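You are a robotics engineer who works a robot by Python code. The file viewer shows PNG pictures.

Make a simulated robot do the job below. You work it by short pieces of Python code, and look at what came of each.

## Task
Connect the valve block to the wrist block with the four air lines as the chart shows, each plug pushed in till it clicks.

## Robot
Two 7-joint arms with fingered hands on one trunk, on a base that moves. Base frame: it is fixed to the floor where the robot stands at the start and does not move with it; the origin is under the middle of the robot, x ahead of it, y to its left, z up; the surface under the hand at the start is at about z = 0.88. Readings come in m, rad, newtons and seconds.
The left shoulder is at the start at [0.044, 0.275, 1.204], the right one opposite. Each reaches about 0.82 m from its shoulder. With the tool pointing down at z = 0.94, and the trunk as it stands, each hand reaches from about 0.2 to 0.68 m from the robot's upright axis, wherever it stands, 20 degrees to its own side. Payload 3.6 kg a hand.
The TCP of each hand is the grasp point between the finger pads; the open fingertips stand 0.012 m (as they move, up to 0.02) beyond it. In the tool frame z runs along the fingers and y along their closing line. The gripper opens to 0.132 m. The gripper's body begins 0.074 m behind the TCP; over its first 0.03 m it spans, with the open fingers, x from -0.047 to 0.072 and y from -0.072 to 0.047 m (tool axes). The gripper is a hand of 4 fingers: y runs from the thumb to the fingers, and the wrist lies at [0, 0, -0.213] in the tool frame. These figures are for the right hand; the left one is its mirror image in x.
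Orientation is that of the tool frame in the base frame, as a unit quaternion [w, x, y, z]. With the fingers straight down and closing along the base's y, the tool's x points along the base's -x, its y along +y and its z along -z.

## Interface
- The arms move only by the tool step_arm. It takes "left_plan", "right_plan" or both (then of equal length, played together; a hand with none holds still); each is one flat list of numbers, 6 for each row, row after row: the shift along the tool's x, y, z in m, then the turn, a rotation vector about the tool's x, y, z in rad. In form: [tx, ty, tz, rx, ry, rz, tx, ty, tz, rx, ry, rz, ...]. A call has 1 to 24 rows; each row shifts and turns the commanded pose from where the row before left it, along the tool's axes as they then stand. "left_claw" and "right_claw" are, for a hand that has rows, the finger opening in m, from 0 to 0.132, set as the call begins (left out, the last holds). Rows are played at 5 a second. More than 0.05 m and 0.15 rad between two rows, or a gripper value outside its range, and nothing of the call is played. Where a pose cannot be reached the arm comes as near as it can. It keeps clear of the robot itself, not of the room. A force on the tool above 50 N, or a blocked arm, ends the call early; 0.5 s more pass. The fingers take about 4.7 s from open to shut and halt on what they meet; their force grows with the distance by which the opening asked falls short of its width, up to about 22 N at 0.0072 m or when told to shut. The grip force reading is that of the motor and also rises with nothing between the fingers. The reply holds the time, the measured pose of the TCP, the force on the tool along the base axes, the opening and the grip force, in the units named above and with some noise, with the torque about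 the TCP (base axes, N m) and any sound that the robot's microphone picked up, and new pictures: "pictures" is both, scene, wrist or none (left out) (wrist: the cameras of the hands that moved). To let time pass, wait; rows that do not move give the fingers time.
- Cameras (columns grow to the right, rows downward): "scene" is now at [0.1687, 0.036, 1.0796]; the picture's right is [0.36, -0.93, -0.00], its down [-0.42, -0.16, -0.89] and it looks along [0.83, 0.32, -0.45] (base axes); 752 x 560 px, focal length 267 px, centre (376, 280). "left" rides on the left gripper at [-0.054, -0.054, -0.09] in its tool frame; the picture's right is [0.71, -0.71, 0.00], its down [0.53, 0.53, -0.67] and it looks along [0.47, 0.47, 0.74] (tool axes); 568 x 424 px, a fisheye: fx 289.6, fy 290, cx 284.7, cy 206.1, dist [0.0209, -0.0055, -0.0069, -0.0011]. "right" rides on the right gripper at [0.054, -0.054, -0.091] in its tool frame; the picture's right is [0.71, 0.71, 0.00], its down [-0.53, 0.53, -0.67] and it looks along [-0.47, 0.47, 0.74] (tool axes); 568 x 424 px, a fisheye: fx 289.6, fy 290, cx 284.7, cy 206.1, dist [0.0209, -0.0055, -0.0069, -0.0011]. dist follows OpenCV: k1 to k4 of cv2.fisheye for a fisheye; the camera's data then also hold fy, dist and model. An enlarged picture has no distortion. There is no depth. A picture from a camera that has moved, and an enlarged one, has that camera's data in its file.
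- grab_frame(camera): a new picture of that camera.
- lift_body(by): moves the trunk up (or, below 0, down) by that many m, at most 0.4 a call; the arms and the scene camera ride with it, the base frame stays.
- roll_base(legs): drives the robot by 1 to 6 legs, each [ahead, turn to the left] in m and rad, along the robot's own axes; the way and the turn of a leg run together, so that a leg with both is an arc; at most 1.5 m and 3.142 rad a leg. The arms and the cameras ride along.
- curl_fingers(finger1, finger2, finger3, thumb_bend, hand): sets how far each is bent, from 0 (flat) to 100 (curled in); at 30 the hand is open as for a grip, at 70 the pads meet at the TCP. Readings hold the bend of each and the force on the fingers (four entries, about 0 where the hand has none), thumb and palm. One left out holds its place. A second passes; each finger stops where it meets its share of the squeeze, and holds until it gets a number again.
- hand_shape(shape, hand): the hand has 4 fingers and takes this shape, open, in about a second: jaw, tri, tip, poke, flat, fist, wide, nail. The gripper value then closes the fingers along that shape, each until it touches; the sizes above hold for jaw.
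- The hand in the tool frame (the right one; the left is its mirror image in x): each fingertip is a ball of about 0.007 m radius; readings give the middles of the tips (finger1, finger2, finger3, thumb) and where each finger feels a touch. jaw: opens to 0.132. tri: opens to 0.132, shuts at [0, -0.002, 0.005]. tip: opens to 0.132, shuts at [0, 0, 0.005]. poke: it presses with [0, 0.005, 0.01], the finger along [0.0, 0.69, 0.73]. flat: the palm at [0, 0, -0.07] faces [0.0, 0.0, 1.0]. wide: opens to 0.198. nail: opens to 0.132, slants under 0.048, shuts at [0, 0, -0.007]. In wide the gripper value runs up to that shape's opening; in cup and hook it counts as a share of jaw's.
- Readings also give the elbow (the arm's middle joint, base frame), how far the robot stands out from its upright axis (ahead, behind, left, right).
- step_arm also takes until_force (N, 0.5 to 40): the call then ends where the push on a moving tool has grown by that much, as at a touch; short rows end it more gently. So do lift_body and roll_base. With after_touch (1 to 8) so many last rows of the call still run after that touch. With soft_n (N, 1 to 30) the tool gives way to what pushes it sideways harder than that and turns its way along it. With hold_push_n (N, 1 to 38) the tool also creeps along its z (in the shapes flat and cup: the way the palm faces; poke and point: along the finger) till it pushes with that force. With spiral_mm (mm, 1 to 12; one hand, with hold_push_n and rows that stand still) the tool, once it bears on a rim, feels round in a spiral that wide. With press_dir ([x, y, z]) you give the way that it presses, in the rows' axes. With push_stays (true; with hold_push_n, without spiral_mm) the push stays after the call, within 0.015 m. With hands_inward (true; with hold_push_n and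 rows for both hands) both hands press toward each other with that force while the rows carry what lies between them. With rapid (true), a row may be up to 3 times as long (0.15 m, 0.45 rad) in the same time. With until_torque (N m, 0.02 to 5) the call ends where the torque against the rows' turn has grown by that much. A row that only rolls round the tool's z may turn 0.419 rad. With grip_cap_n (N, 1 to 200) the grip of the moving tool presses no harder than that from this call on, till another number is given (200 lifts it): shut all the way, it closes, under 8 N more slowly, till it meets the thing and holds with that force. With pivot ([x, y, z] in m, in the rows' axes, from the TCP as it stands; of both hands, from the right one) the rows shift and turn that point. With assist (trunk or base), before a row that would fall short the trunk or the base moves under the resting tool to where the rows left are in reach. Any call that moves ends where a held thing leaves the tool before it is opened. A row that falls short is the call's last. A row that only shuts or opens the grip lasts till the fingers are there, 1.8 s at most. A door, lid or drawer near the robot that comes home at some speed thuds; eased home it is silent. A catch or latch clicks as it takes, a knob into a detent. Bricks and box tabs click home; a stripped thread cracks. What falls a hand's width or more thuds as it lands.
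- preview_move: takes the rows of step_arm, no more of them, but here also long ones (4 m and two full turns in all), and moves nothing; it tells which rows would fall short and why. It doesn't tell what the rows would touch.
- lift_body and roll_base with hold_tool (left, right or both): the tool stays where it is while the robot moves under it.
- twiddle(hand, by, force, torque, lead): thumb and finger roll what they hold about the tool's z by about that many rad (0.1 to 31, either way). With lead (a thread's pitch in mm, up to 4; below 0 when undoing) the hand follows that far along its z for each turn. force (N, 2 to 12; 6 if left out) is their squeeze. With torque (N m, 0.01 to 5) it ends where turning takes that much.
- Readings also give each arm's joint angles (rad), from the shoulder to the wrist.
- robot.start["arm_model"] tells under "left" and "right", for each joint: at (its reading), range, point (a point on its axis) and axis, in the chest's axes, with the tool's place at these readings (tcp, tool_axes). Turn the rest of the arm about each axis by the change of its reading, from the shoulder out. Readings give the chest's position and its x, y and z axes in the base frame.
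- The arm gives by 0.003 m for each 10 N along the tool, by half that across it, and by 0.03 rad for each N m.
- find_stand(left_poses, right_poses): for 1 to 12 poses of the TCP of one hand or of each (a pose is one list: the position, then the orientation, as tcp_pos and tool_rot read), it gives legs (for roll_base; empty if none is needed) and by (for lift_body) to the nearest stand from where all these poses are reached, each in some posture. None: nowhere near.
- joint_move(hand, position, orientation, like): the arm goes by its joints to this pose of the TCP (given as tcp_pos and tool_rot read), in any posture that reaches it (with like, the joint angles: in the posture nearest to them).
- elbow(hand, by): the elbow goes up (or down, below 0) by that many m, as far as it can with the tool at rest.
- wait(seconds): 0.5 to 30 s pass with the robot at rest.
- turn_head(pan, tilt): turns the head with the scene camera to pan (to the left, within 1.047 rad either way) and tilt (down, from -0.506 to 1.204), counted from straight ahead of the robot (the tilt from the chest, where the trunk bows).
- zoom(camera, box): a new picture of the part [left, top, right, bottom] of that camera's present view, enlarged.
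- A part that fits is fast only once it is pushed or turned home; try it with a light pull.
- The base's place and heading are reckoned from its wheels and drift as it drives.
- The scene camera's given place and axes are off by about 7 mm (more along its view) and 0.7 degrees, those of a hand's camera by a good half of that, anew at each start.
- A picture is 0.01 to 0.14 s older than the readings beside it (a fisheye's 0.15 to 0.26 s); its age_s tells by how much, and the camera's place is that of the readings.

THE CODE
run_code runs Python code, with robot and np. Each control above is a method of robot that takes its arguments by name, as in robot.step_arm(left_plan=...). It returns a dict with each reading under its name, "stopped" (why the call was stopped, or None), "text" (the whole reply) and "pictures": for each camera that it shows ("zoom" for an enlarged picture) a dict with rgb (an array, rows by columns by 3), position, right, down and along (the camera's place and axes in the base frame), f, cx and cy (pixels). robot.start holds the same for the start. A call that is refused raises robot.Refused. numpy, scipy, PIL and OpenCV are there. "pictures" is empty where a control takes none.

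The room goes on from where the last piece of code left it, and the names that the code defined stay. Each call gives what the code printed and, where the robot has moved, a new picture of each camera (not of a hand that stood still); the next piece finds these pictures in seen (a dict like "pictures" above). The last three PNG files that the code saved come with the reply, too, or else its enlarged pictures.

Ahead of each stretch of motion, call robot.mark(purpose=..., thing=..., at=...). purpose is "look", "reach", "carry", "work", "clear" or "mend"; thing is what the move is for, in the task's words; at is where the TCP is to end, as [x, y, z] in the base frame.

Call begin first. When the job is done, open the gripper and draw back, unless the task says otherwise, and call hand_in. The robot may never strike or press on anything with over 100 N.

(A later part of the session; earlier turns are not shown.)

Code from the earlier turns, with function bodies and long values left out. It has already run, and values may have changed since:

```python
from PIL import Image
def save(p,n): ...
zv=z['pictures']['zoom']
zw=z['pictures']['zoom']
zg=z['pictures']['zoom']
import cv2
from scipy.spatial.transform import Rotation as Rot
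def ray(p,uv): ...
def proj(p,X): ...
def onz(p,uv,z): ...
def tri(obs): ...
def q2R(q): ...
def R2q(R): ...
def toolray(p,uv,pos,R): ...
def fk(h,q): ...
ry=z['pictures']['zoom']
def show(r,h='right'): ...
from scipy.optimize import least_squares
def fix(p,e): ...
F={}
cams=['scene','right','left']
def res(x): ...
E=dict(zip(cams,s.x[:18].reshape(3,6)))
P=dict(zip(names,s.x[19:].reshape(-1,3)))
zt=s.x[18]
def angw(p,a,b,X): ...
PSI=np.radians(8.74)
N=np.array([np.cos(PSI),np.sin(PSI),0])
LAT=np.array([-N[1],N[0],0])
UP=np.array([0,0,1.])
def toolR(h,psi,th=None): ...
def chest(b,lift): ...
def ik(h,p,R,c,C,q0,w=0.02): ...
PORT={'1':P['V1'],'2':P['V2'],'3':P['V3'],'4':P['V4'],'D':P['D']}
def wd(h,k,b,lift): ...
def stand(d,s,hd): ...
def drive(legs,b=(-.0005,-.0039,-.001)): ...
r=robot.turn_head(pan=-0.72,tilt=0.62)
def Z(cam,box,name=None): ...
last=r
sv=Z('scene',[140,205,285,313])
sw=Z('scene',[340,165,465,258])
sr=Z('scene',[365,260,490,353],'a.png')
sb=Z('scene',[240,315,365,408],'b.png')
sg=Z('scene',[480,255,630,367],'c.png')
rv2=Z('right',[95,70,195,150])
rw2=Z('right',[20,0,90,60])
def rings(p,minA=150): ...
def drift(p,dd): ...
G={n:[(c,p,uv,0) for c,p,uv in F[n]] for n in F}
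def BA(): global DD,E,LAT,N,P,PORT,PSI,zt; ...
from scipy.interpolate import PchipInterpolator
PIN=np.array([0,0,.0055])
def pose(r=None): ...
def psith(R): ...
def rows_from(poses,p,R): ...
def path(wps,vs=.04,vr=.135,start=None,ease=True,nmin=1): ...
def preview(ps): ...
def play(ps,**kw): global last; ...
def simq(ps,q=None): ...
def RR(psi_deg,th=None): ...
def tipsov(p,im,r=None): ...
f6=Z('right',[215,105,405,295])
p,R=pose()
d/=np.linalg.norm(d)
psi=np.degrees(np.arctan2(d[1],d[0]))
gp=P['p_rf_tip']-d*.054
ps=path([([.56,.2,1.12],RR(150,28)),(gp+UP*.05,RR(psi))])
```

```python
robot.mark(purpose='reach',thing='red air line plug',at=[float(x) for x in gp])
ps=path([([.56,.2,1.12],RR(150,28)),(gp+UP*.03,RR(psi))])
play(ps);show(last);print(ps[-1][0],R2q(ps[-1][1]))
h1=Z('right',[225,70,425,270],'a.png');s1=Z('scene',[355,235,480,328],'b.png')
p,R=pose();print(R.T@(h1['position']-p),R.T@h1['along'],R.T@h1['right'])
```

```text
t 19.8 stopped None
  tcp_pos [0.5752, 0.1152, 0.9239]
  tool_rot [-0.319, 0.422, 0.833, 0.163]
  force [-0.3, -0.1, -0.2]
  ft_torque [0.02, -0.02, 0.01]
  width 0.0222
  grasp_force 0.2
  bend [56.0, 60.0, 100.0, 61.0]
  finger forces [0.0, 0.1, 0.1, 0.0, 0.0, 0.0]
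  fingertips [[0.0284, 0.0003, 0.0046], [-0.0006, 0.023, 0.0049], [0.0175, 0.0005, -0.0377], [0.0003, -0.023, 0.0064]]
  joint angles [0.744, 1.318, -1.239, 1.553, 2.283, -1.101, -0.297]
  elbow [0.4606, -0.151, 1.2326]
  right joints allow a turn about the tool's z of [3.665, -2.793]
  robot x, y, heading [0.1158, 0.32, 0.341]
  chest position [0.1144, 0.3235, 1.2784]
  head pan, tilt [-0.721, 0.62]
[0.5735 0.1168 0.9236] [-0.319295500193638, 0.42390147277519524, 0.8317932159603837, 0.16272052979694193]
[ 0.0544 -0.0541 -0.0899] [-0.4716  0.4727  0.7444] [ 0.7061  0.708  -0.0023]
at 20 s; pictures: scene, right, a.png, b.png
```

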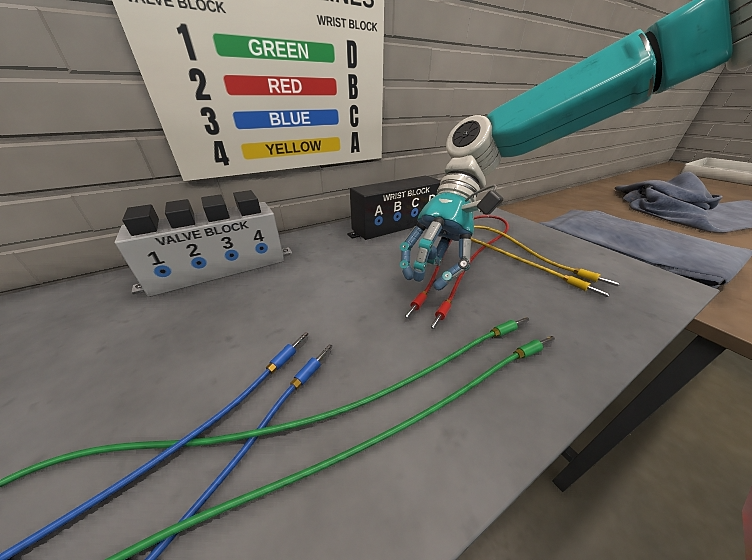

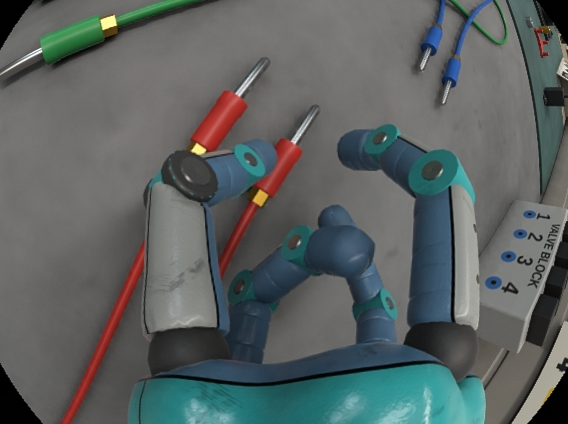

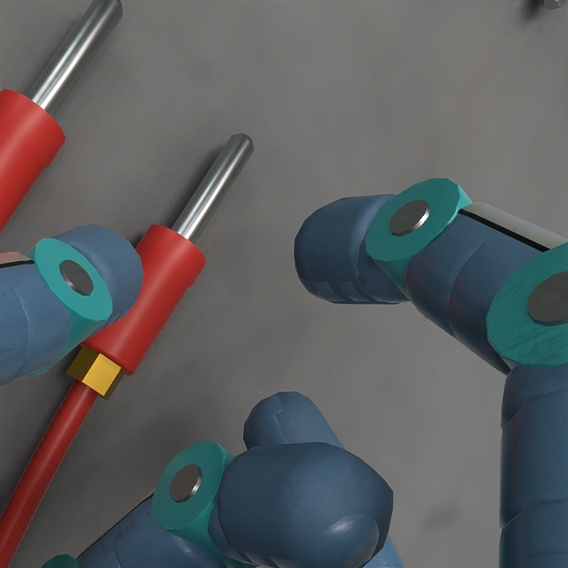

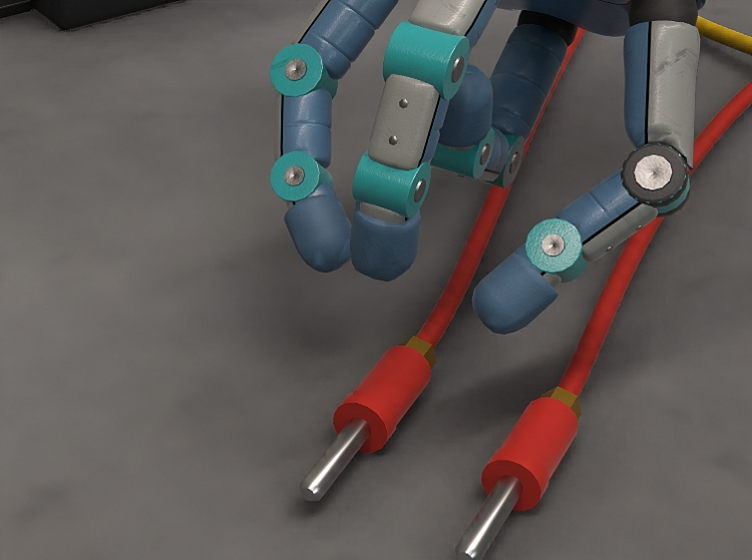

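```python
from scipy.ndimage import map_coordinates,gaussian_filter,gaussian_filter1d
DIM=dict(rp=.003,rc=.0075,rb=.007,s1=.030,s2=.0375,s3=.060)
def axis(x):return np.array([np.cos(x[3])*np.cos(x[4]),np.sin(x[3])*np.cos(x[4]),np.sin(x[4])])
def model(x,c,D=None):
    """x = tip xyz, yaw, pitch. returns 3D contour points, a second point outward, kinds"""
    D=D or DIM;a=axis(x);T_=x[:3];w=c['position']-T_;w=w-a*(w@a);dist=np.linalg.norm(w);w/=dist;v=np.cross(a,w);pts=[];tg=[];ins=[];kd=[]
    for s0,s1,r,k,n in[(.004,D['s1']-.005,D['rp'],'pin',10),(D['s1']+.001,D['s2']-.001,D['rc'],'col',4),(D['s2']+.003,D['s3']-.002,D['rb'],'col',10)]:
        for s_ in np.linspace(s0,s1,n):
            for sg_ in(-1,1):
                A=T_-a*s_;pts.append(A+r*(r/dist*w+sg_*np.sqrt(1-(r/dist)**2)*v));tg.append(a);ins.append(A);kd.append(k)
    for s_,r,sg_,k,angs in[(D['s1'],D['rc'],1,'col',[-70,-55,-40,-28,28,40,55,70]),(D['s3'],D['rb']-.0004,-1,'rear',[-50,-35,-20,0,20,35,50]),(0,.0018,1,'tip',[-30,0,30])]:
        A=T_-a*s_;face=np.sign((c['position']-A)@a*sg_)
        if k=='rear' and face>0:continue
        for an in np.radians(angs):
            e=-face*w*np.cos(an)+v*np.sin(an);pts.append(A+r*e);tg.append(np.cross(a,e));ins.append(A+r*e*.8-sg_*a*.004);kd.append(k)
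    return np.array(pts),np.array(tg),np.array(ins),np.array(kd)
def chroma(rgb,col):
    f=gaussian_filter(rgb.astype(np.float32),(.7,.7,0));R_,G_,B_=f[...,0],f[...,1],f[...,2];S=f.sum(2)/3+15
    return {'r':(R_-G_*1.15),'g':(G_-R_-.8*np.maximum(B_-.7*G_,0)),'b':(B_-G_*1.3),'y':(G_-B_)}[col],S
def fitplug(x0,views,col,prior=None,name=None,free=(),wins=(18,10,5,3,3),extra=None):
    x=np.array(x0,float);D=dict(DIM);V=[]
    for cam,p in views:
        ch,S=chroma(p['rgb'],col);V.append((fix(p,E[cam]) if cam else p,ch,S))
    for it,W in enumerate(wins):
        obs=[]
        for c,ch,S in V:
            pts,tg,ins,kd=model(x,c,D);uv=proj(c,pts);t=proj(c,pts+tg*1e-4)-uv;t/=np.linalg.norm(t,axis=1)[:,None];n=np.stack([t[:,1],-t[:,0]],1)
            n*=np.sign(((uv-proj(c,ins))*n).sum(1))[:,None];ts=np.arange(-W-5,W+5.01,.25);idx=[];q=[];wt=[]
            for i in range(len(pts)):
                L=uv[i]+ts[:,None]*n[i]
                if L.min()<0 or L[:,0].max()>ch.shape[1]-1 or L[:,1].max()>ch.shape[0]-1:continue
                if kd[i] in('col','rear'):
                    pr=map_coordinates(ch,L.T[::-1],order=1);g=-gaussian_filter1d(pr,3,order=1);j=20+np.argmax(g[20:-20]);ss=map_coordinates(S,L.T[::-1],order=1)
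                    if pr[j-16]/ss[j-16]<.22 or pr[j+16]>.45*pr[j-16]:continue
                    w_=1.
                else:
                    if W>5:continue
                    pr=map_coordinates(S,L.T[::-1],order=1);g=np.abs(gaussian_filter1d(pr,3,order=1));j=20+np.argmax(g[20:-20])
                    if g[j]<.5 or j in(20,len(ts)-21):continue
                    w_=.6
                idx.append(i);q.append(L[j]);wt.append(w_)
            obs.append((c,np.array(idx,int),np.array(q).reshape(-1,2),n[idx],np.array(wt),len(pts)))
        def res(y):
            D2=dict(D);D2.update(zip(free,y[5:]));o=[]
            for c,idx,q,n,wt,m in obs:
                M=model(y[:5],c,D2)[0]
                if len(idx):o+=list(((proj(c,M[np.minimum(idx,len(M)-1)])-q)*n).sum(1)*wt*(len(M)==m))
            o+=list((y[:5]-x0)/np.array([.02,.02,.02,.3,.3]))
            if prior:o+=list(prior(y[:5]))
            return np.array(o)
        s=least_squares(res,np.r_[x,[D[k] for k in free]],loss='cauchy',f_scale=max(.7,W/5),x_scale=[.001]*3+[.02]*2+[.001]*len(free))
        x=s.x[:5];D.update(zip(free,s.x[5:]))
    cov=np.linalg.pinv(s.jac.T@s.jac);print('fit tip',x[:3],'yaw %.2f pitch %.2f'%tuple(np.degrees(x[3:])),'n',[len(o[1]) for o in obs],'med %.2f'%np.median(np.abs(s.fun)),'sd mm',(np.sqrt(np.diag(cov))[:3]*500).round(2),{k:round(D[k],5) for k in free})
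    if name:
        ims=[]
        for c,idx,q,n,wt,m in obs:
            uv=proj(c,model(x,c,D)[0]);lo=uv.min(0)-45;hi=uv.max(0)+45;sz=max(hi-lo);k=480/sz;lo=(lo+hi)/2-sz/2
            im=cv2.warpAffine(c['rgb'],np.array([[k,0,-lo[0]*k],[0,k,-lo[1]*k]]),(480,480))
            for u in (uv-lo)*k:cv2.circle(im,(int(round(u[0])),int(round(u[1]))),2,(0,255,255),-1)
            for u in (q-lo)*k:cv2.circle(im,(int(round(u[0])),int(round(u[1]))),1,(255,0,255),-1)
            ims.append(im)
        Image.fromarray(np.hstack(ims)).save(name)
    return x
x0=np.r_[P['p_rf_tip'],np.radians(psi),0]
flat=lambda y:[(y[2]-axis(y)[2]*.05-zt-.0072)/.00005,(y[4]-.01)/.002]
xa=fitplug(x0,[('right',h1)],'r',flat,name='a.png',free=('rp','rc','rb','s1','s3'))
xb=fitplug(x0,[('scene',s1)],'r',flat,name='b.png',free=('rp','rc','rb'))
xc=fitplug(x0,[('right',h1),('scene',s1)],'r',name='c.png',free=('rp','rc','rb','s1','s3'))
xd=fitplug(np.r_[P['p_gn_tip'],np.radians(-86),0],[('scene',drift(zg,DD))],'g',flat,free=('rp','rc','rb','s1','s3'))
```

```text
code20:11: RuntimeWarning: invalid value encountered in sqrt
  A=T_-a*s_;pts.append(A+r*(r/dist*w+sg_*np.sqrt(1-(r/dist)**2)*v));tg.append(a);ins.append(A);kd.append(k)
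fit tip [0.5402 0.164  0.8901] yaw 123.52 pitch 0.57 n [6] med 0.03 sd mm [5.88 8.37 0.06] {'rp': np.float64(-0.87056), 'rc': np.float64(0.0059), 'rb': np.float64(0.03751), 's1': np.float64(0.04007), 's3': np.float64(1.41342)}
Traceback (most recent call last):
  File "code20", line 67, in <module>
    xa=fitplug(x0,[('right',h1)],'r',flat,name='a.png',free=('rp','rc','rb','s1','s3'))
  File "code20", line 60, in fitplug
    for u in (uv-lo)*k:cv2.circle(im,(int(round(u[0])),int(round(u[1]))),2,(0,255,255),-1)
                                          ~~~~~^^^^^^
ValueError: cannot convert float NaN to integer
at 20 s; pictures: none, as the robot has not moved
```

```python
print(proj(fix(h1,E['right']),[P['p_rf_tip'],P['p_rf_nut']]))
def chroma(rgb,col):
    f=gaussian_filter(rgb.astype(np.float32),(.7,.7,0));R_,G_,B_=f[...,0],f[...,1],f[...,2];S=f.sum(2)/3+15
    return {'r':(R_-G_*1.15),'g':(G_-R_-.8*np.maximum(B_-.7*G_,0)),'b':(B_-G_*1.3),'y':(G_-B_)}[col],S
def coarse(x0,cam,p,col,rng=.009,horiz=True):
    c=fix(p,E[cam]) if cam else p;ch,S=chroma(p['rgb'],col);M=gaussian_filter(np.clip(ch/S/.4,0,1),2)
    pts,tg,ins,kd=model(x0,c);k=(kd=='col')|(kd=='rear');pts,ins=pts[k],ins[k];best=(-1e9,None)
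    dn=pts-ins;dn/=np.linalg.norm(dn,axis=1)[:,None]
    e1,e2=(np.eye(3)[:2] if horiz else (c['right'],c['down']))
    for a in np.arange(-rng,rng+1e-6,.0006):
        for b in np.arange(-rng,rng+1e-6,.0006):
            d=a*e1+b*e2
            sc=map_coordinates(M,proj(c,pts+d-dn*.001).T[::-1],order=1).sum()-map_coordinates(M,proj(c,pts+d+dn*.001).T[::-1],order=1).sum()
            if sc>best[0]:best=(sc,d)
    x=np.array(x0,float);x[:3]+=best[1];return x
def fitplug(x0,views,col,prior=None,name=None,free=(),wins=(8,5,3,3)):
    x=np.array(x0,float);D=dict(DIM);V=[]
    for cam,p in views:
        ch,S=chroma(p['rgb'],col);V.append((fix(p,E[cam]) if cam else p,ch,S))
    for it,W in enumerate(wins):
        obs=[]
        for c,ch,S in V:
            pts,tg,ins,kd=model(x,c,D);uv=proj(c,pts);t=proj(c,pts+tg*1e-4)-uv;t/=np.linalg.norm(t,axis=1)[:,None];n=np.stack([t[:,1],-t[:,0]],1)
            n*=np.sign(((uv-proj(c,ins))*n).sum(1))[:,None];ts=np.arange(-W-5,W+5.01,.25);idx=[];q=[];wt=[]
            for i in range(len(pts)):
                L=uv[i]+ts[:,None]*n[i]
                if L.min()<0 or L[:,0].max()>ch.shape[1]-1 or L[:,1].max()>ch.shape[0]-1:continue
                if kd[i] in('col','rear'):
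                    pr=np.maximum(0,map_coordinates(ch,L.T[::-1],order=1));g=-gaussian_filter1d(pr,3,order=1);j=20+np.argmax(g[20:-20]);ss=map_coordinates(S,L.T[::-1],order=1)
                    if pr[j-16]/ss[j-16]<.22 or pr[j+16]>.45*pr[j-16]:continue
                    w_=1.
                else:
                    if W>5:continue
                    pr=map_coordinates(S,L.T[::-1],order=1);g=np.abs(gaussian_filter1d(pr,3,order=1));j=20+np.argmax(g[20:-20])
                    if g[j]<.5 or j in(20,len(ts)-21):continue
                    w_=.6
                idx.append(i);q.append(L[j]);wt.append(w_)
            obs.append((c,np.array(idx,int),np.array(q).reshape(-1,2),n[idx],np.array(wt),len(pts)))
        def res(y):
            D2=dict(D);D2.update(zip(free,y[5:]));o=[]
            for c,idx,q,n,wt,m in obs:
                M=model(y[:5],c,D2)[0]
                if len(idx):o+=list(((proj(c,M[np.minimum(idx,len(M)-1)])-q)*n).sum(1)*wt*(len(M)==m))
            o=np.array(o);fs=max(.7,W/5);o=list(np.sign(o)*fs*np.sqrt(np.log1p((o/fs)**2)))
            o+=list((y[:5]-x0)/np.array([.02,.02,.02,.3,.3]))+[(v-DIM[k])/.001 for k,v in zip(free,y[5:])]
            if prior:o+=list(prior(y[:5]))
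            return np.array(o)
        s=least_squares(res,np.r_[x,[D[k] for k in free]],x_scale=[.001]*3+[.02]*2+[.001]*len(free))
        x=s.x[:5];D.update(zip(free,s.x[5:]))
    cov=np.linalg.pinv(s.jac.T@s.jac);print('fit tip',x[:3],'yaw %.2f pitch %.2f'%tuple(np.degrees(x[3:])),'n',[len(o[1]) for o in obs],'med %.2f'%np.median(np.abs(s.fun)),'sd mm',(np.sqrt(np.diag(cov))[:3]*500).round(2),{k:round(float(D[k]),5) for k in free})
    if name:
        ims=[]
        for c,idx,q,n,wt,m in obs:
            uv=proj(c,model(x,c,D)[0]);lo=uv.min(0)-45;hi=uv.max(0)+45;sz=max(hi-lo);k=480/sz;lo=(lo+hi)/2-sz/2
            im=cv2.warpAffine(c['rgb'],np.array([[k,0,-lo[0]*k],[0,k,-lo[1]*k]]),(480,480))
            for u in (uv-lo)*k:cv2.circle(im,(int(round(u[0])),int(round(u[1]))),2,(0,255,255),-1)
            for u in (q-lo)*k:cv2.circle(im,(int(round(u[0])),int(round(u[1]))),1,(255,0,255),-1)
            ims.append(im)
        Image.fromarray(np.hstack(ims)).save(name)
    return x
xa=fitplug(coarse(x0,'right',h1,'r'),[('right',h1)],'r',flat,name='a.png',free=('rp','rc','rb','s1','s3'))
xb=fitplug(coarse(x0,'scene',s1,'r'),[('scene',s1)],'r',flat,name='b.png',free=('rp','rc','rb'))
xg=np.r_[P['p_gn_tip'],np.radians(-86),0];zg2=drift(zg,DD)
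xd=fitplug(coarse(xg,'scene',zg2,'g'),[('scene',zg2)],'g',flat,name='c.png',free=('rp','rc','rb','s1','s3'))
```

```text
[[255.082  140.6531]
 [ 92.3199 390.6162]]
fit tip [0.5385 0.1605 0.8901] yaw 126.98 pitch 0.57 n [48] med 0.05 sd mm [0.1  0.13 0.06] {'rp': 0.00304, 'rc': 0.00722, 'rb': 0.00669, 's1': 0.02915, 's3': 0.06}
fit tip [0.5387 0.165  0.8901] yaw 127.10 pitch 0.58 n [65] med 0.18 sd mm [0.08 0.08 0.06] {'rp': 0.00294, 'rc': 0.00736, 'rb': 0.00683}
fit tip [ 0.4331 -0.001   0.8901] yaw -86.29 pitch 0.58 n [58] med 0.02 sd mm [0.11 0.07 0.06] {'rp': 0.00319, 'rc': 0.00741, 'rb': 0.00692, 's1': 0.02968, 's3': 0.06}
at 20 s; pictures: a.png, b.png, c.png
```

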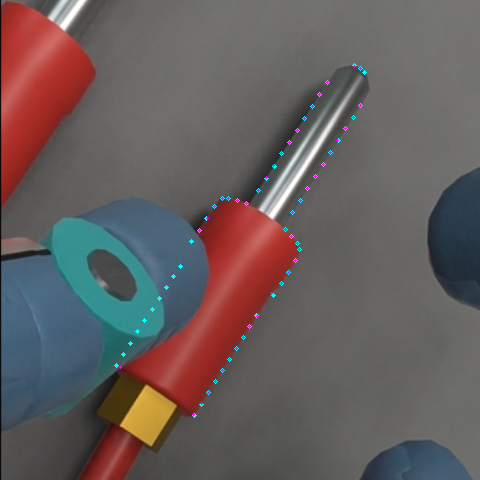

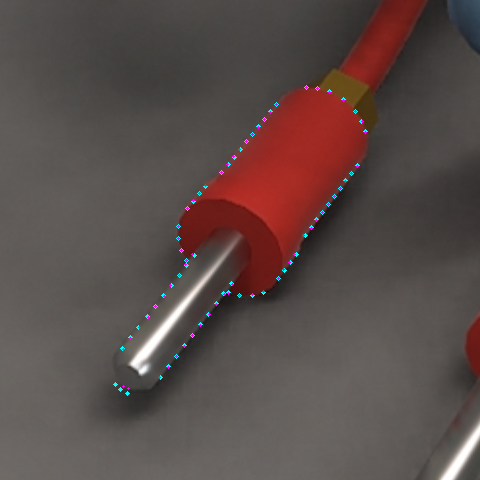

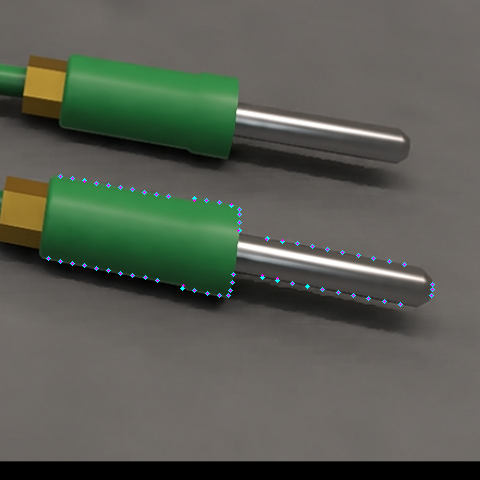

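```python
DIM.update(rp=.00305,rc=.0074,rb=.0069,s1=.030)
lev=lambda y:[(y[4]-.01)/.005]
xa=fitplug(xa,[('right',h1)],'r',lev)
xc=fitplug((xa+xb)/2,[('right',h1),('scene',s1)],'r',lev,name='a.png',wins=(14,8,5,3))
p,R=pose();im=s1['rgb'].copy();c=fix(s1,E['scene'])
for t in last['right_fingertips']:
    X=p+R@np.array(t);uv=proj(c,X)[0];rad=0.007*c['f']/((X-c['position'])@c['along']);cv2.circle(im,(int(uv[0]),int(uv[1])),int(rad),(255,255,0),1)
Image.fromarray(im).save('b.png')
X,e=tri([(c,(553,244)),(fix(h1,E['right']),(74,276))]);print('thumb dip cap',R.T@(X-p),e)
X,e=tri([(c,(421,190)),(fix(h1,E['right']),(410,217))]);print('f1 dip cap',R.T@(X-p),e)
X,e=tri([(c,(458,69)),(fix(h1,E['right']),(561,297))]);print('f1 pip cap',R.T@(X-p),e)
hv=Z('right',[475,195,560,300],'c.png');print([np.round(e[0],1) for e in rings(hv)],proj(fix(hv,E['right']),[PORT[k] for k in '4321']))
```

```text
fit tip [0.5385 0.1634 0.8862] yaw 126.98 pitch 0.56 n [49] med 0.14 sd mm [0.07 0.32 0.54] {}
fit tip [0.5407 0.1637 0.8881] yaw 127.09 pitch 0.58 n [13, 65] med 0.27 sd mm [0.1  0.08 0.13] {}
thumb dip cap [ 0.008  -0.0317 -0.0114] [0.0016 0.0016]
f1 dip cap [ 0.0438 -0.0065 -0.0085] [0.0012 0.0012]
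f1 pip cap [ 0.0523 -0.0068 -0.0355] [0.0011 0.0011]
[array([105., 370.]), array([170.7, 282.1]), array([229. , 204.1]), array([281.3, 134.1])] [[108.1834 370.7956]
 [173.1732 283.0643]
 [230.759  205.2863]
 [282.2625 135.9982]]
at 20 s; pictures: a.png, b.png, c.png
```

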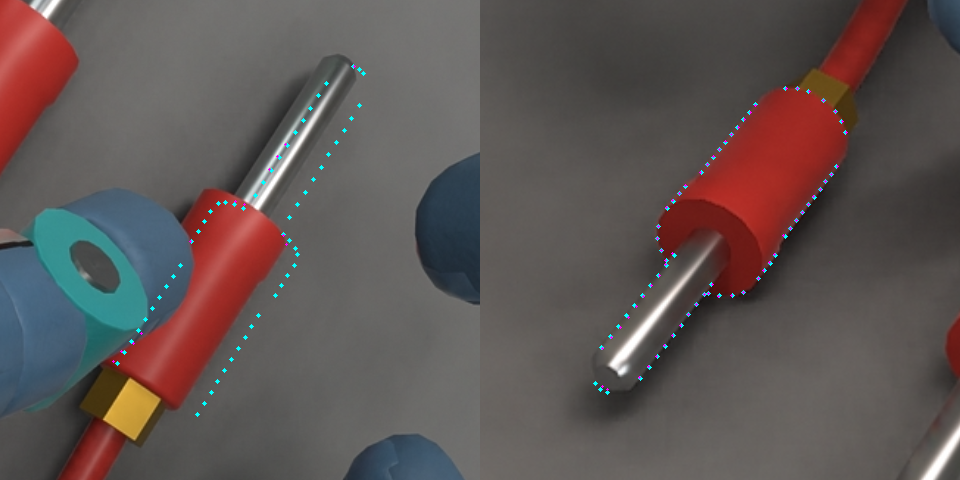

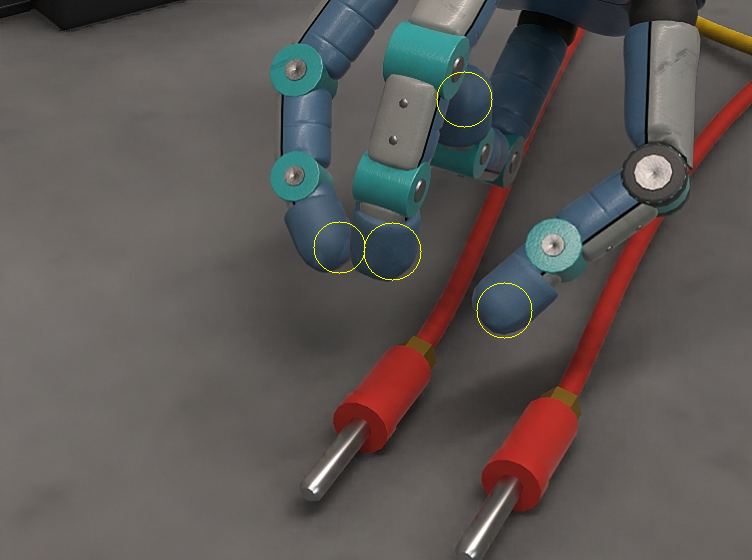

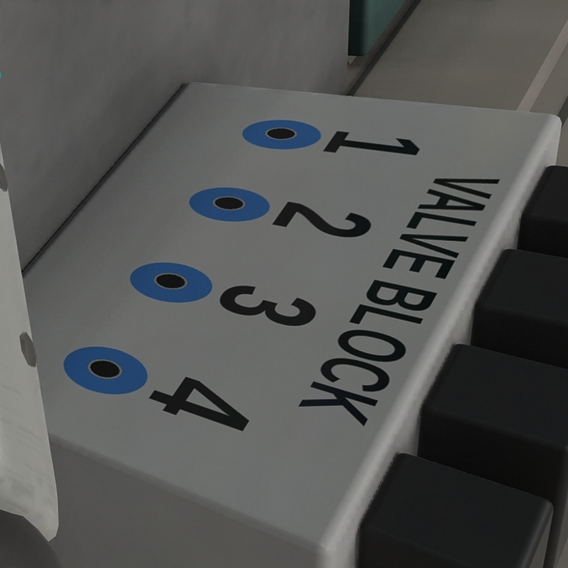

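```python
CAMT=np.array([.054,-.054,-.091])
CAMR=np.stack([[.7071,.7071,0],[-.5266,.5266,-.6674],[-.4719,.4719,.7447]],1);U_,_,Vt=np.linalg.svd(CAMR);CAMR=U_@Vt
def hpose(p):
    A=np.stack([p['right'],p['down'],p['along']],1);U_,_,Vt=np.linalg.svd(A);R=U_@Vt@CAMR.T
    return p['position']-R@CAMT,R
def hray(p,uv):return toolray(fix(p,E['right']),uv,*hpose(p))
J={}
for nm,p_,uv,y in[('f3dip',f6,(231,402),-.008),('f3pip',f6,(72,549),-.009),('f1dip',f6,(477,108),-.008),('f1pip',h1,(561,297),-.009)]:
    o,d=hray(p_,uv);J[nm]=o+d*(y-o[1])/d[1];print(nm,J[nm])
for th in(42,46,48,50,53):
    t=np.radians(th);print(th,{k:(round(1e3*(v[0]*np.cos(t)+(v[2]-.0055)*np.sin(t)),1),round(1e3*(v[0]*np.sin(t)-(v[2]-.0055)*np.cos(t)),1)) for k,v in J.items()})
```

```text
f3dip [ 0.003 -0.008 -0.03 ]
f3pip [-0.0243 -0.009  -0.0386]
f1dip [ 0.043  -0.008  -0.0095]
f1pip [ 0.0514 -0.009  -0.0373]
42 {'f3dip': (np.float64(-21.5), np.float64(28.4)), 'f3pip': (np.float64(-47.6), np.float64(16.6)), 'f1dip': (np.float64(21.9), np.float64(39.9)), 'f1pip': (np.float64(9.6), np.float64(66.2))}
46 {'f3dip': (np.float64(-23.4), np.float64(26.8)), 'f3pip': (np.float64(-48.6), np.float64(13.2)), 'f1dip': (np.float64(19.1), np.float64(41.3)), 'f1pip': (np.float64(4.9), np.float64(66.8))}
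48 {'f3dip': (np.float64(-24.4), np.float64(26.0)), 'f3pip': (np.float64(-49.1), np.float64(11.5)), 'f1dip': (np.float64(17.6), np.float64(42.0)), 'f1pip': (np.float64(2.6), np.float64(66.9))}
50 {'f3dip': (np.float64(-25.2), np.float64(25.1)), 'f3pip': (np.float64(-49.4), np.float64(9.8)), 'f1dip': (np.float64(16.2), np.float64(42.6)), 'f1pip': (np.float64(0.3), np.float64(66.9))}
53 {'f3dip': (np.float64(-26.5), np.float64(23.7)), 'f3pip': (np.float64(-49.9), np.float64(7.2)), 'f1dip': (np.float64(13.9), np.float64(43.4)), 'f1pip': (np.float64(-3.2), np.float64(66.9))}
at 20 s; pictures: none, as the robot has not moved
```

```python
TH=np.radians(48);SG=.054
def hoff(p):
    "reading frame minus camera-based hand frame, at the pinch"
    hp,hR=hpose(p);pp,R=pose();return (pp+R@PIN)-(hp+hR@PIN)
print('off',hoff(h1))
gp=xa[:3]-axis(xa)*SG+hoff(h1)*.5;gp[2]=.8875;psi=np.degrees(xa[3]);print(gp)
play(path([(gp+UP*.004,RR(psi))],vs=.015,vr=.06))
print(pose()[0]+pose()[1]@PIN,last['right_force'])
p,R=pose()
play([(p-UP*.0008*(i+1),R) for i in range(7)],until_force=2.5);show(last)
p,R=pose();print('pinch',p+R@PIN,np.degrees(psith(R)))
HB=[235,60,425,250]
h2=Z('right',HB,'a.png');s2=Z('scene',[355,245,480,338],'b.png')
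print('off',hoff(h2))
x2=fitplug(coarse(xa,'right',h2,'r',.004),[('right',h2)],'r',lev,name='c.png')
def inhand(x,p):
    hp,hR=hpose(p);ps_,th_=psith(hR);t=TH
    M=np.array([[np.cos(t),0,np.sin(t)],[0,-1,0],[np.sin(t),0,-np.cos(t)]])@hR.T
    tip=M@(x[:3]-hp-hR@PIN);a=M@axis(x);at=tip-a*tip[0]/a[0]
    print('in hand (fwd,left,up) mm: tip',(tip*1e3).round(1),'at pinch',(at*1e3).round(1),'yaw %.1f pitch %.1f'%(np.degrees(np.arctan2(a[1],a[0])),np.degrees(np.arcsin(a[2]))))
    return tip,a
inhand(x2,h2);
```

```text
off [ 0.0006 -0.0008  0.0005]
[0.5713 0.1198 0.8875]
[0.5698 0.122  0.891 ] [-0.3, 0.3, 0.2]
STOP stopped in row 6 (right hand): the force on the tool changed by as much as was asked; the commanded pose now lies on the row's line, as far along as the tool got
t 22.6 stopped stopped in row 6 (right hand): the force on the tool changed by as much as was asked; the commanded pose now lies on the row's line, as far along as the tool got
  tcp_pos [0.5729, 0.1179, 0.8907]
  tool_rot [-0.363, 0.41, 0.817, 0.182]
  force [-0.3, 0.7, 0.7]
  ft_torque [-0.01, 0.0, -0.03]
  width 0.0222
  grasp_force 0.2
  bend [56.0, 60.0, 100.0, 59.0]
  finger forces [0.1, 0.5, 0.0, 0.0, 0.0, 0.0]
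  fingertips [[0.0284, 0.0003, 0.0046], [-0.0006, 0.023, 0.0049], [0.018, 0.0002, -0.0392], [-0.0002, -0.0222, 0.0055]]
  joint angles [0.677, 1.204, -1.215, 1.379, 2.351, -1.175, -0.435]
  elbow [0.4614, -0.1332, 1.1954]
  right_touch [None, [-0.0045, 0.0217, 0.0131], None, None]
  right joints allow a turn about the tool's z of [3.665, -2.618]
  robot x, y, heading [0.1158, 0.32, 0.341]
  chest position [0.1142, 0.3233, 1.2784]
  head pan, tilt [-0.721, 0.62]
  stopped in row 6 (right hand) the force on the tool changed by as much as was asked; the commanded pose now lies on the row's line, as far along as the tool got
pinch [0.5705 0.1212 0.887 ] [126.7086  47.9041]
off [-0.0003 -0.0014 -0.0013]
fit tip [0.5388 0.1632 0.8905] yaw 125.93 pitch 0.62 n [56] med 0.24 sd mm [0.07 0.22 0.27] {}
in hand (fwd,left,up) mm: tip [51.6  1.3  2.4] at pinch [0.  2.1 1.6] yaw -0.8 pitch 0.9
at 23 s; pictures: scene, right, a.png, b.png, c.png
```

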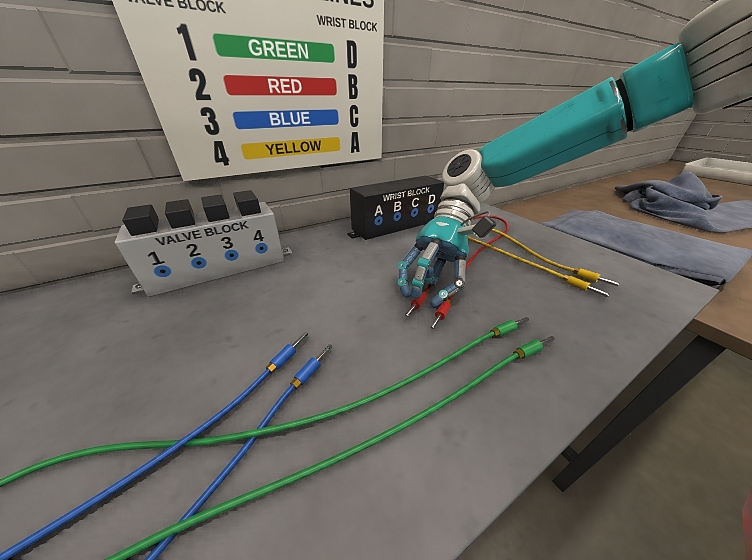

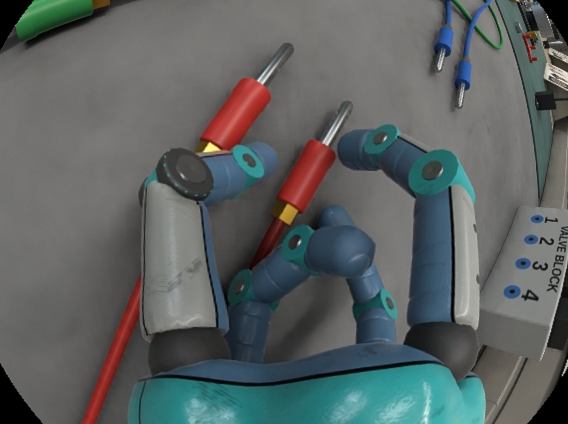

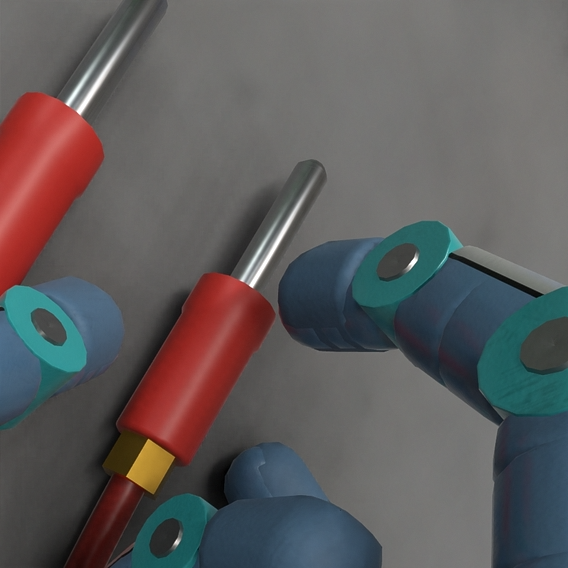

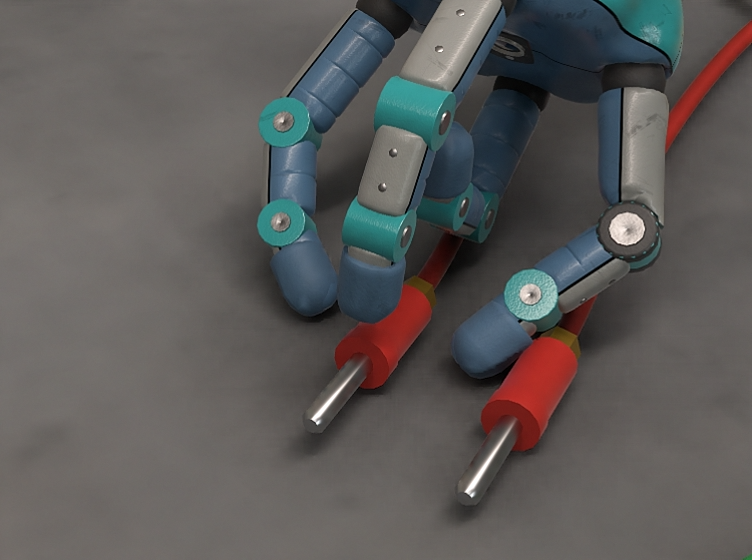

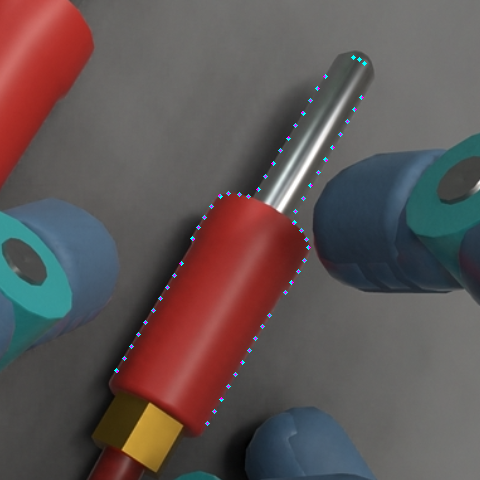

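```python
last=robot.curl_fingers(hand='right',finger1=60,finger2=70,thumb_bend=70);show(last)
last=robot.wait(seconds=0.6);show(last)
h3=Z('right',HB,'a.png');s3=Z('scene',[355,245,480,338],'b.png')
print('off',hoff(h3))
x3=fitplug(coarse(x2,'right',h3,'r',.004),[('right',h3)],'r',None,name='c.png');inhand(x3,h3);
```

```text
t 23.7 stopped None
  tcp_pos [0.5712, 0.1174, 0.8928]
  tool_rot [-0.364, 0.411, 0.816, 0.182]
  force [-1.0, -0.6, 5.3]
  mean force [-0.59, -0.73, 3.8]
  ft_torque [-0.03, 0.09, -0.01]
  width 0.0137
  grasp_force 3.9
  bend [60.0, 67.0, 100.0, 67.0]
  finger forces [0.1, 0.9, 0.0, 0.1, 5.1, 0.0]
  fingertips [[0.0239, 0.0, 0.0042], [-0.0001, 0.0097, 0.0064], [0.018, 0.0002, -0.0392], [-0.001, -0.0155, 0.0082]]
  joint angles [0.679, 1.206, -1.215, 1.379, 2.353, -1.18, -0.433]
  elbow [0.4614, -0.1332, 1.1954]
  right_touch [None, [-0.0002, 0.0036, 0.0065], None, [-0.0029, -0.0174, 0.0135]]
  robot x, y, heading [0.1158, 0.32, 0.341]
  chest position [0.1137, 0.3233, 1.2784]
  head pan, tilt [-0.721, 0.62]
t 24.4 stopped None
  tcp_pos [0.5742, 0.1188, 0.8931]
  tool_rot [-0.364, 0.411, 0.816, 0.182]
  force [0.7, -0.5, 5.4]
  mean force [-0.19, -0.63, 4.82]
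  ft_torque [0.01, 0.07, 0.02]
  width 0.0144
  grasp_force 5.7
  bend [60.0, 70.0, 100.0, 67.0]
  finger forces [0.0, 3.7, 0.0, 0.0, 8.6, 0.0]
  fingertips [[0.0239, 0.0, 0.0042], [0.0002, 0.006, 0.0048], [0.018, 0.0002, -0.0392], [0.0007, -0.0165, 0.0085]]
  joint angles [0.679, 1.206, -1.213, 1.377, 2.353, -1.18, -0.433]
  elbow [0.4614, -0.1332, 1.1954]
  right_touch [None, [0.0004, 0.0013, 0.0063], None, [-0.0017, -0.0161, 0.0122]]
  robot x, y, heading [0.1158, 0.32, 0.341]
  chest position [0.1141, 0.3235, 1.2784]
  head pan, tilt [-0.721, 0.62]
off [ 0.0019 -0.0004  0.0004]
fit tip [0.5357 0.1606 0.89  ] yaw 125.32 pitch 1.52 n [52] med 0.18 sd mm [0.08 0.28 0.31] {}
in hand (fwd,left,up) mm: tip [51.1  4.6  1.2] at pinch [ 0.   5.8 -0.3] yaw -1.4 pitch 1.7
at 25 s; pictures: scene, right, a.png, b.png, c.png
```

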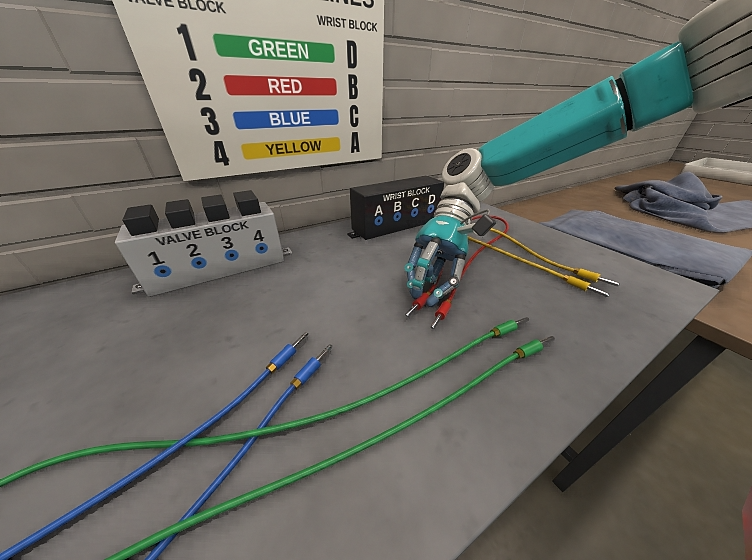

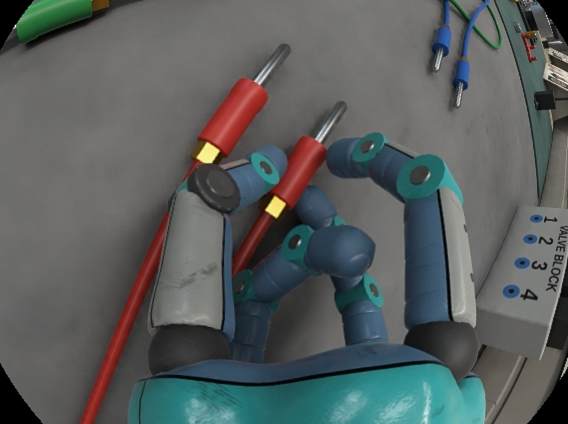

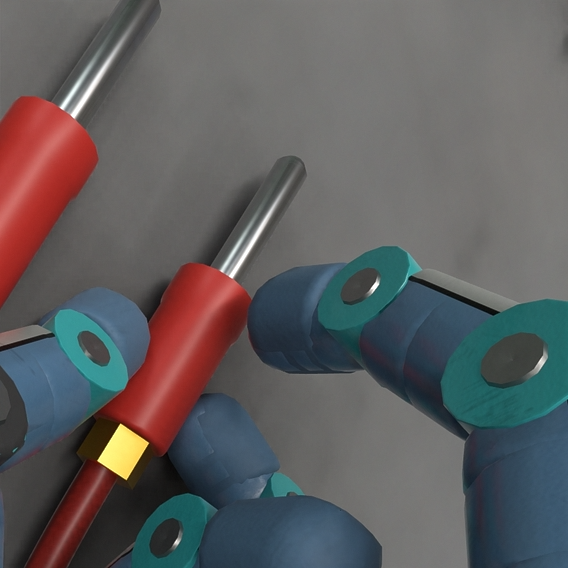

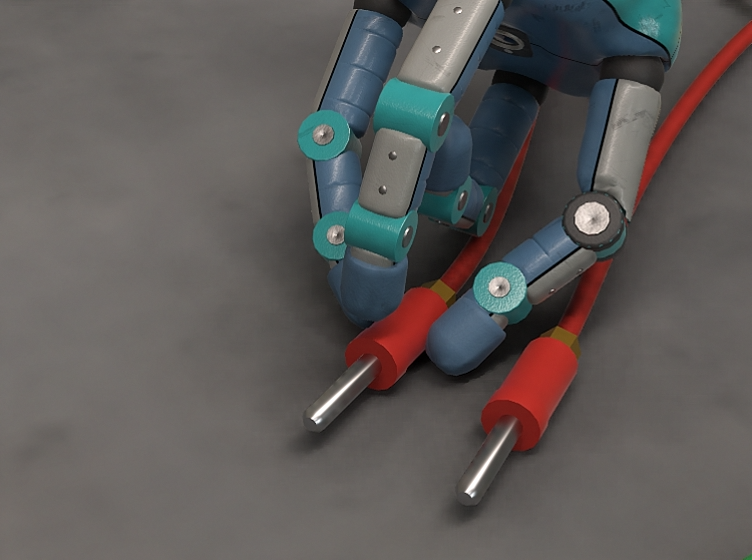

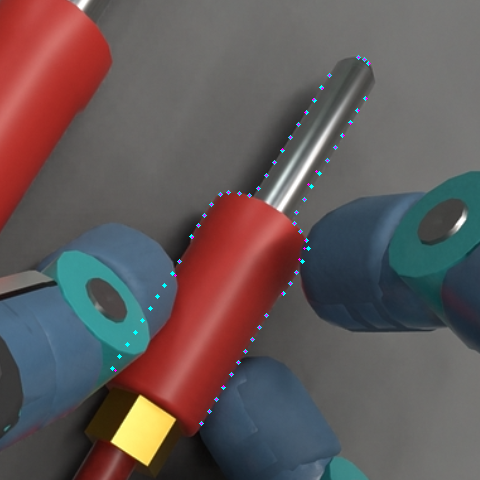

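```python
robot.mark(purpose='carry',thing='red air line plug',at=[float(x) for x in PORT['B']-N*.065])
def shift(d,n=1,hold=0,**kw):
    global last
    p,R=pose();t=R.T@np.array(d,float)/n
    last=robot.step_arm(right_plan=[float(x) for x in (list(t)+[0,0,0])*n+[0]*6*hold],**kw);return last
shift(UP*.002,1,4);show(last)
h3=Z('right',HB,'a.png');s3=Z('scene',[355,245,480,338],'b.png')
print('off',hoff(h3))
x3=fitplug(coarse(x3,'right',h3,'r',.004),[('right',h3)],'r',None,name='c.png',wins=(14,8,5,3));inhand(x3,h3);
```

```text
t 25.8 stopped None
  tcp_pos [0.5738, 0.1186, 0.8932]
  tool_rot [-0.364, 0.409, 0.817, 0.181]
  force [-0.1, 0.4, 1.8]
  mean force [0.43, 0.13, 1.24]
  ft_torque [-0.01, 0.04, 0.01]
  width 0.0143
  grasp_force 2.5
  bend [60.0, 70.0, 100.0, 67.0]
  finger forces [0.0, 2.0, 0.1, 0.0, 3.5, 0.0]
  fingertips [[0.0239, 0.0, 0.0042], [-0.0002, 0.0072, 0.0051], [0.018, 0.0002, -0.0392], [0.0007, -0.0165, 0.0085]]
  joint angles [0.679, 1.208, -1.213, 1.382, 2.353, -1.176, -0.433]
  elbow [0.4616, -0.1336, 1.1976]
  right_touch [None, [0.0, 0.0019, 0.0055], None, [-0.0019, -0.0145, 0.0111]]
  right joints allow a turn about the tool's z of [3.665, -2.618]
  robot x, y, heading [0.1158, 0.32, 0.342]
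  chest position [0.1142, 0.3234, 1.2784]
  head pan, tilt [-0.721, 0.62]
off [ 0.0019 -0.0003  0.0005]
fit tip [0.5359 0.1612 0.8894] yaw 124.28 pitch 1.33 n [51] med 0.20 sd mm [0.08 0.29 0.32] {}
in hand (fwd,left,up) mm: tip [51.3  3.6  0.5] at pinch [ 0.   5.8 -0.8] yaw -2.4 pitch 1.5
at 26 s; pictures: scene, a.png, b.png, c.png
```

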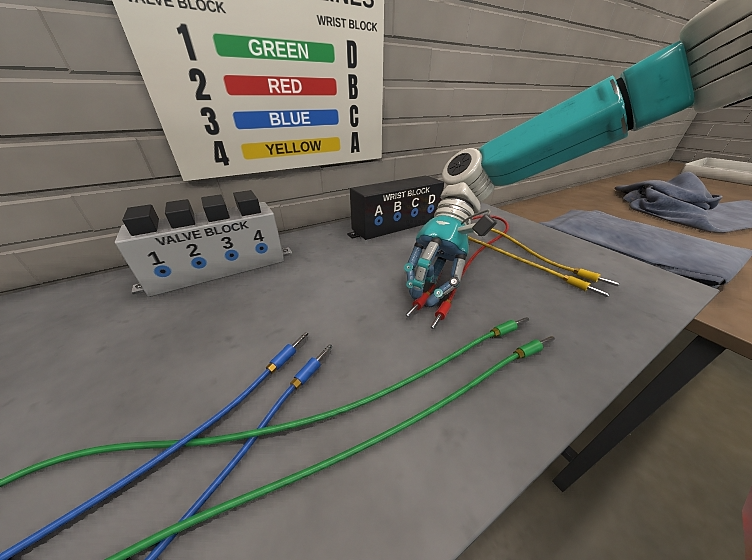

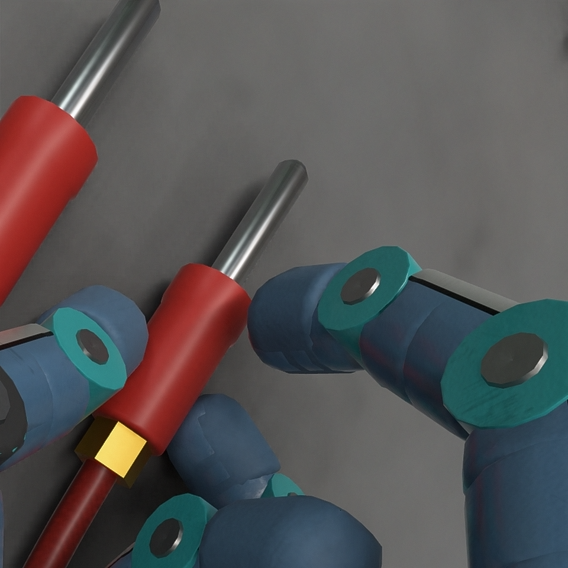

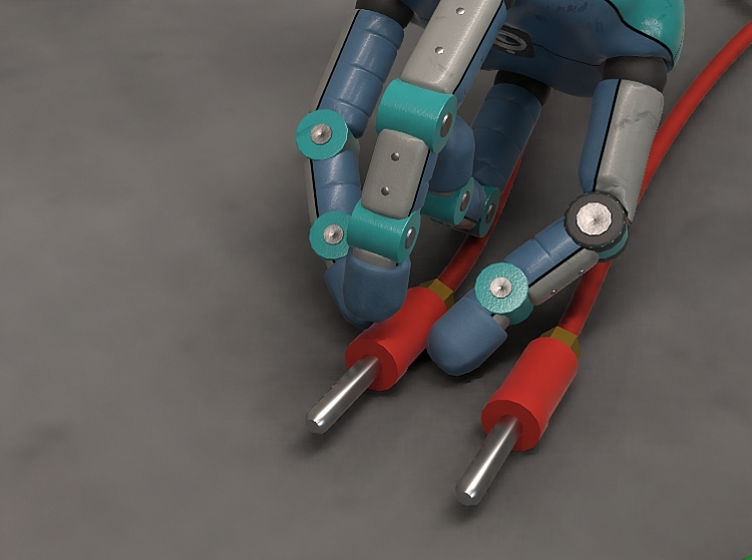

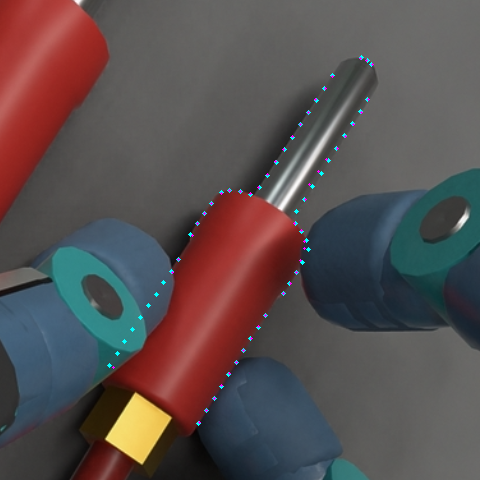

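```python
def brief(r=None):
    r=r or last
    print('t',r['time_s'],r['stopped'],'| pos',r['right_tcp_pos'],'F',r.get('right_mean force',r['right_force']),'bend',r['right_bend'],'ff',r['right_finger forces'],'gf',r['right_grasp_force'],'w',r['right_width'])
    print('   tips',r['right_fingertips'],'touch',r.get('right_touch'))
    for l in r['text'].split('\n'):
        if any(w in l.lower() for w in('sound','click','heard','spiral','slid','thud','felt','push')):print('   >>',l)
last=robot.curl_fingers(hand='right',finger2=70,thumb_bend=73);brief()
last=robot.wait(seconds=0.6);brief()
h3=Z('right',HB,'a.png');s3=Z('scene',[355,245,480,338],'b.png')
print('off',hoff(h3))
x3=fitplug(coarse(x3,'right',h3,'r',.004),[('right',h3)],'r',None,name='c.png',wins=(14,8,5,3));inhand(x3,h3);
```

```text
t 26.6 None | pos [0.573, 0.1195, 0.8952] F [-0.32, -0.22, 2.22] bend [60.0, 63.0, 100.0, 70.0] ff [0.1, 9.7, 0.1, 0.0, 7.4, 0.0] gf 8.5 w 0.0097
   tips [[0.0239, 0.0, 0.0042], [-0.0006, 0.0152, 0.0098], [0.018, 0.0002, -0.0392], [0.0002, -0.0069, 0.0044]] touch [None, [-0.0019, 0.0123, 0.0107], None, [-0.0001, -0.0033, 0.007]]
t 27.2 None | pos [0.573, 0.1195, 0.8952] F [-0.07, -0.49, 2.41] bend [60.0, 63.0, 100.0, 70.0] ff [0.1, 9.9, 0.1, 0.1, 7.4, 0.1] gf 8.7 w 0.0097
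   tips [[0.0239, 0.0, 0.0042], [-0.0006, 0.0152, 0.0098], [0.018, 0.0002, -0.0392], [0.0002, -0.0069, 0.0044]] touch [None, [-0.0022, 0.0112, 0.0104], None, [0.0005, -0.0043, 0.0062]]
off [ 0.0005 -0.      0.0015]
fit tip [0.5398 0.1603 0.8778] yaw 126.91 pitch -18.41 n [46] med 0.33 sd mm [0.18 0.36 0.45] {}
in hand (fwd,left,up) mm: tip [ 48.1   2.  -12. ] at pinch [0.  1.7 3.8] yaw 0.3 pitch -18.3
at 27 s; pictures: scene, right, a.png, b.png, c.png
```

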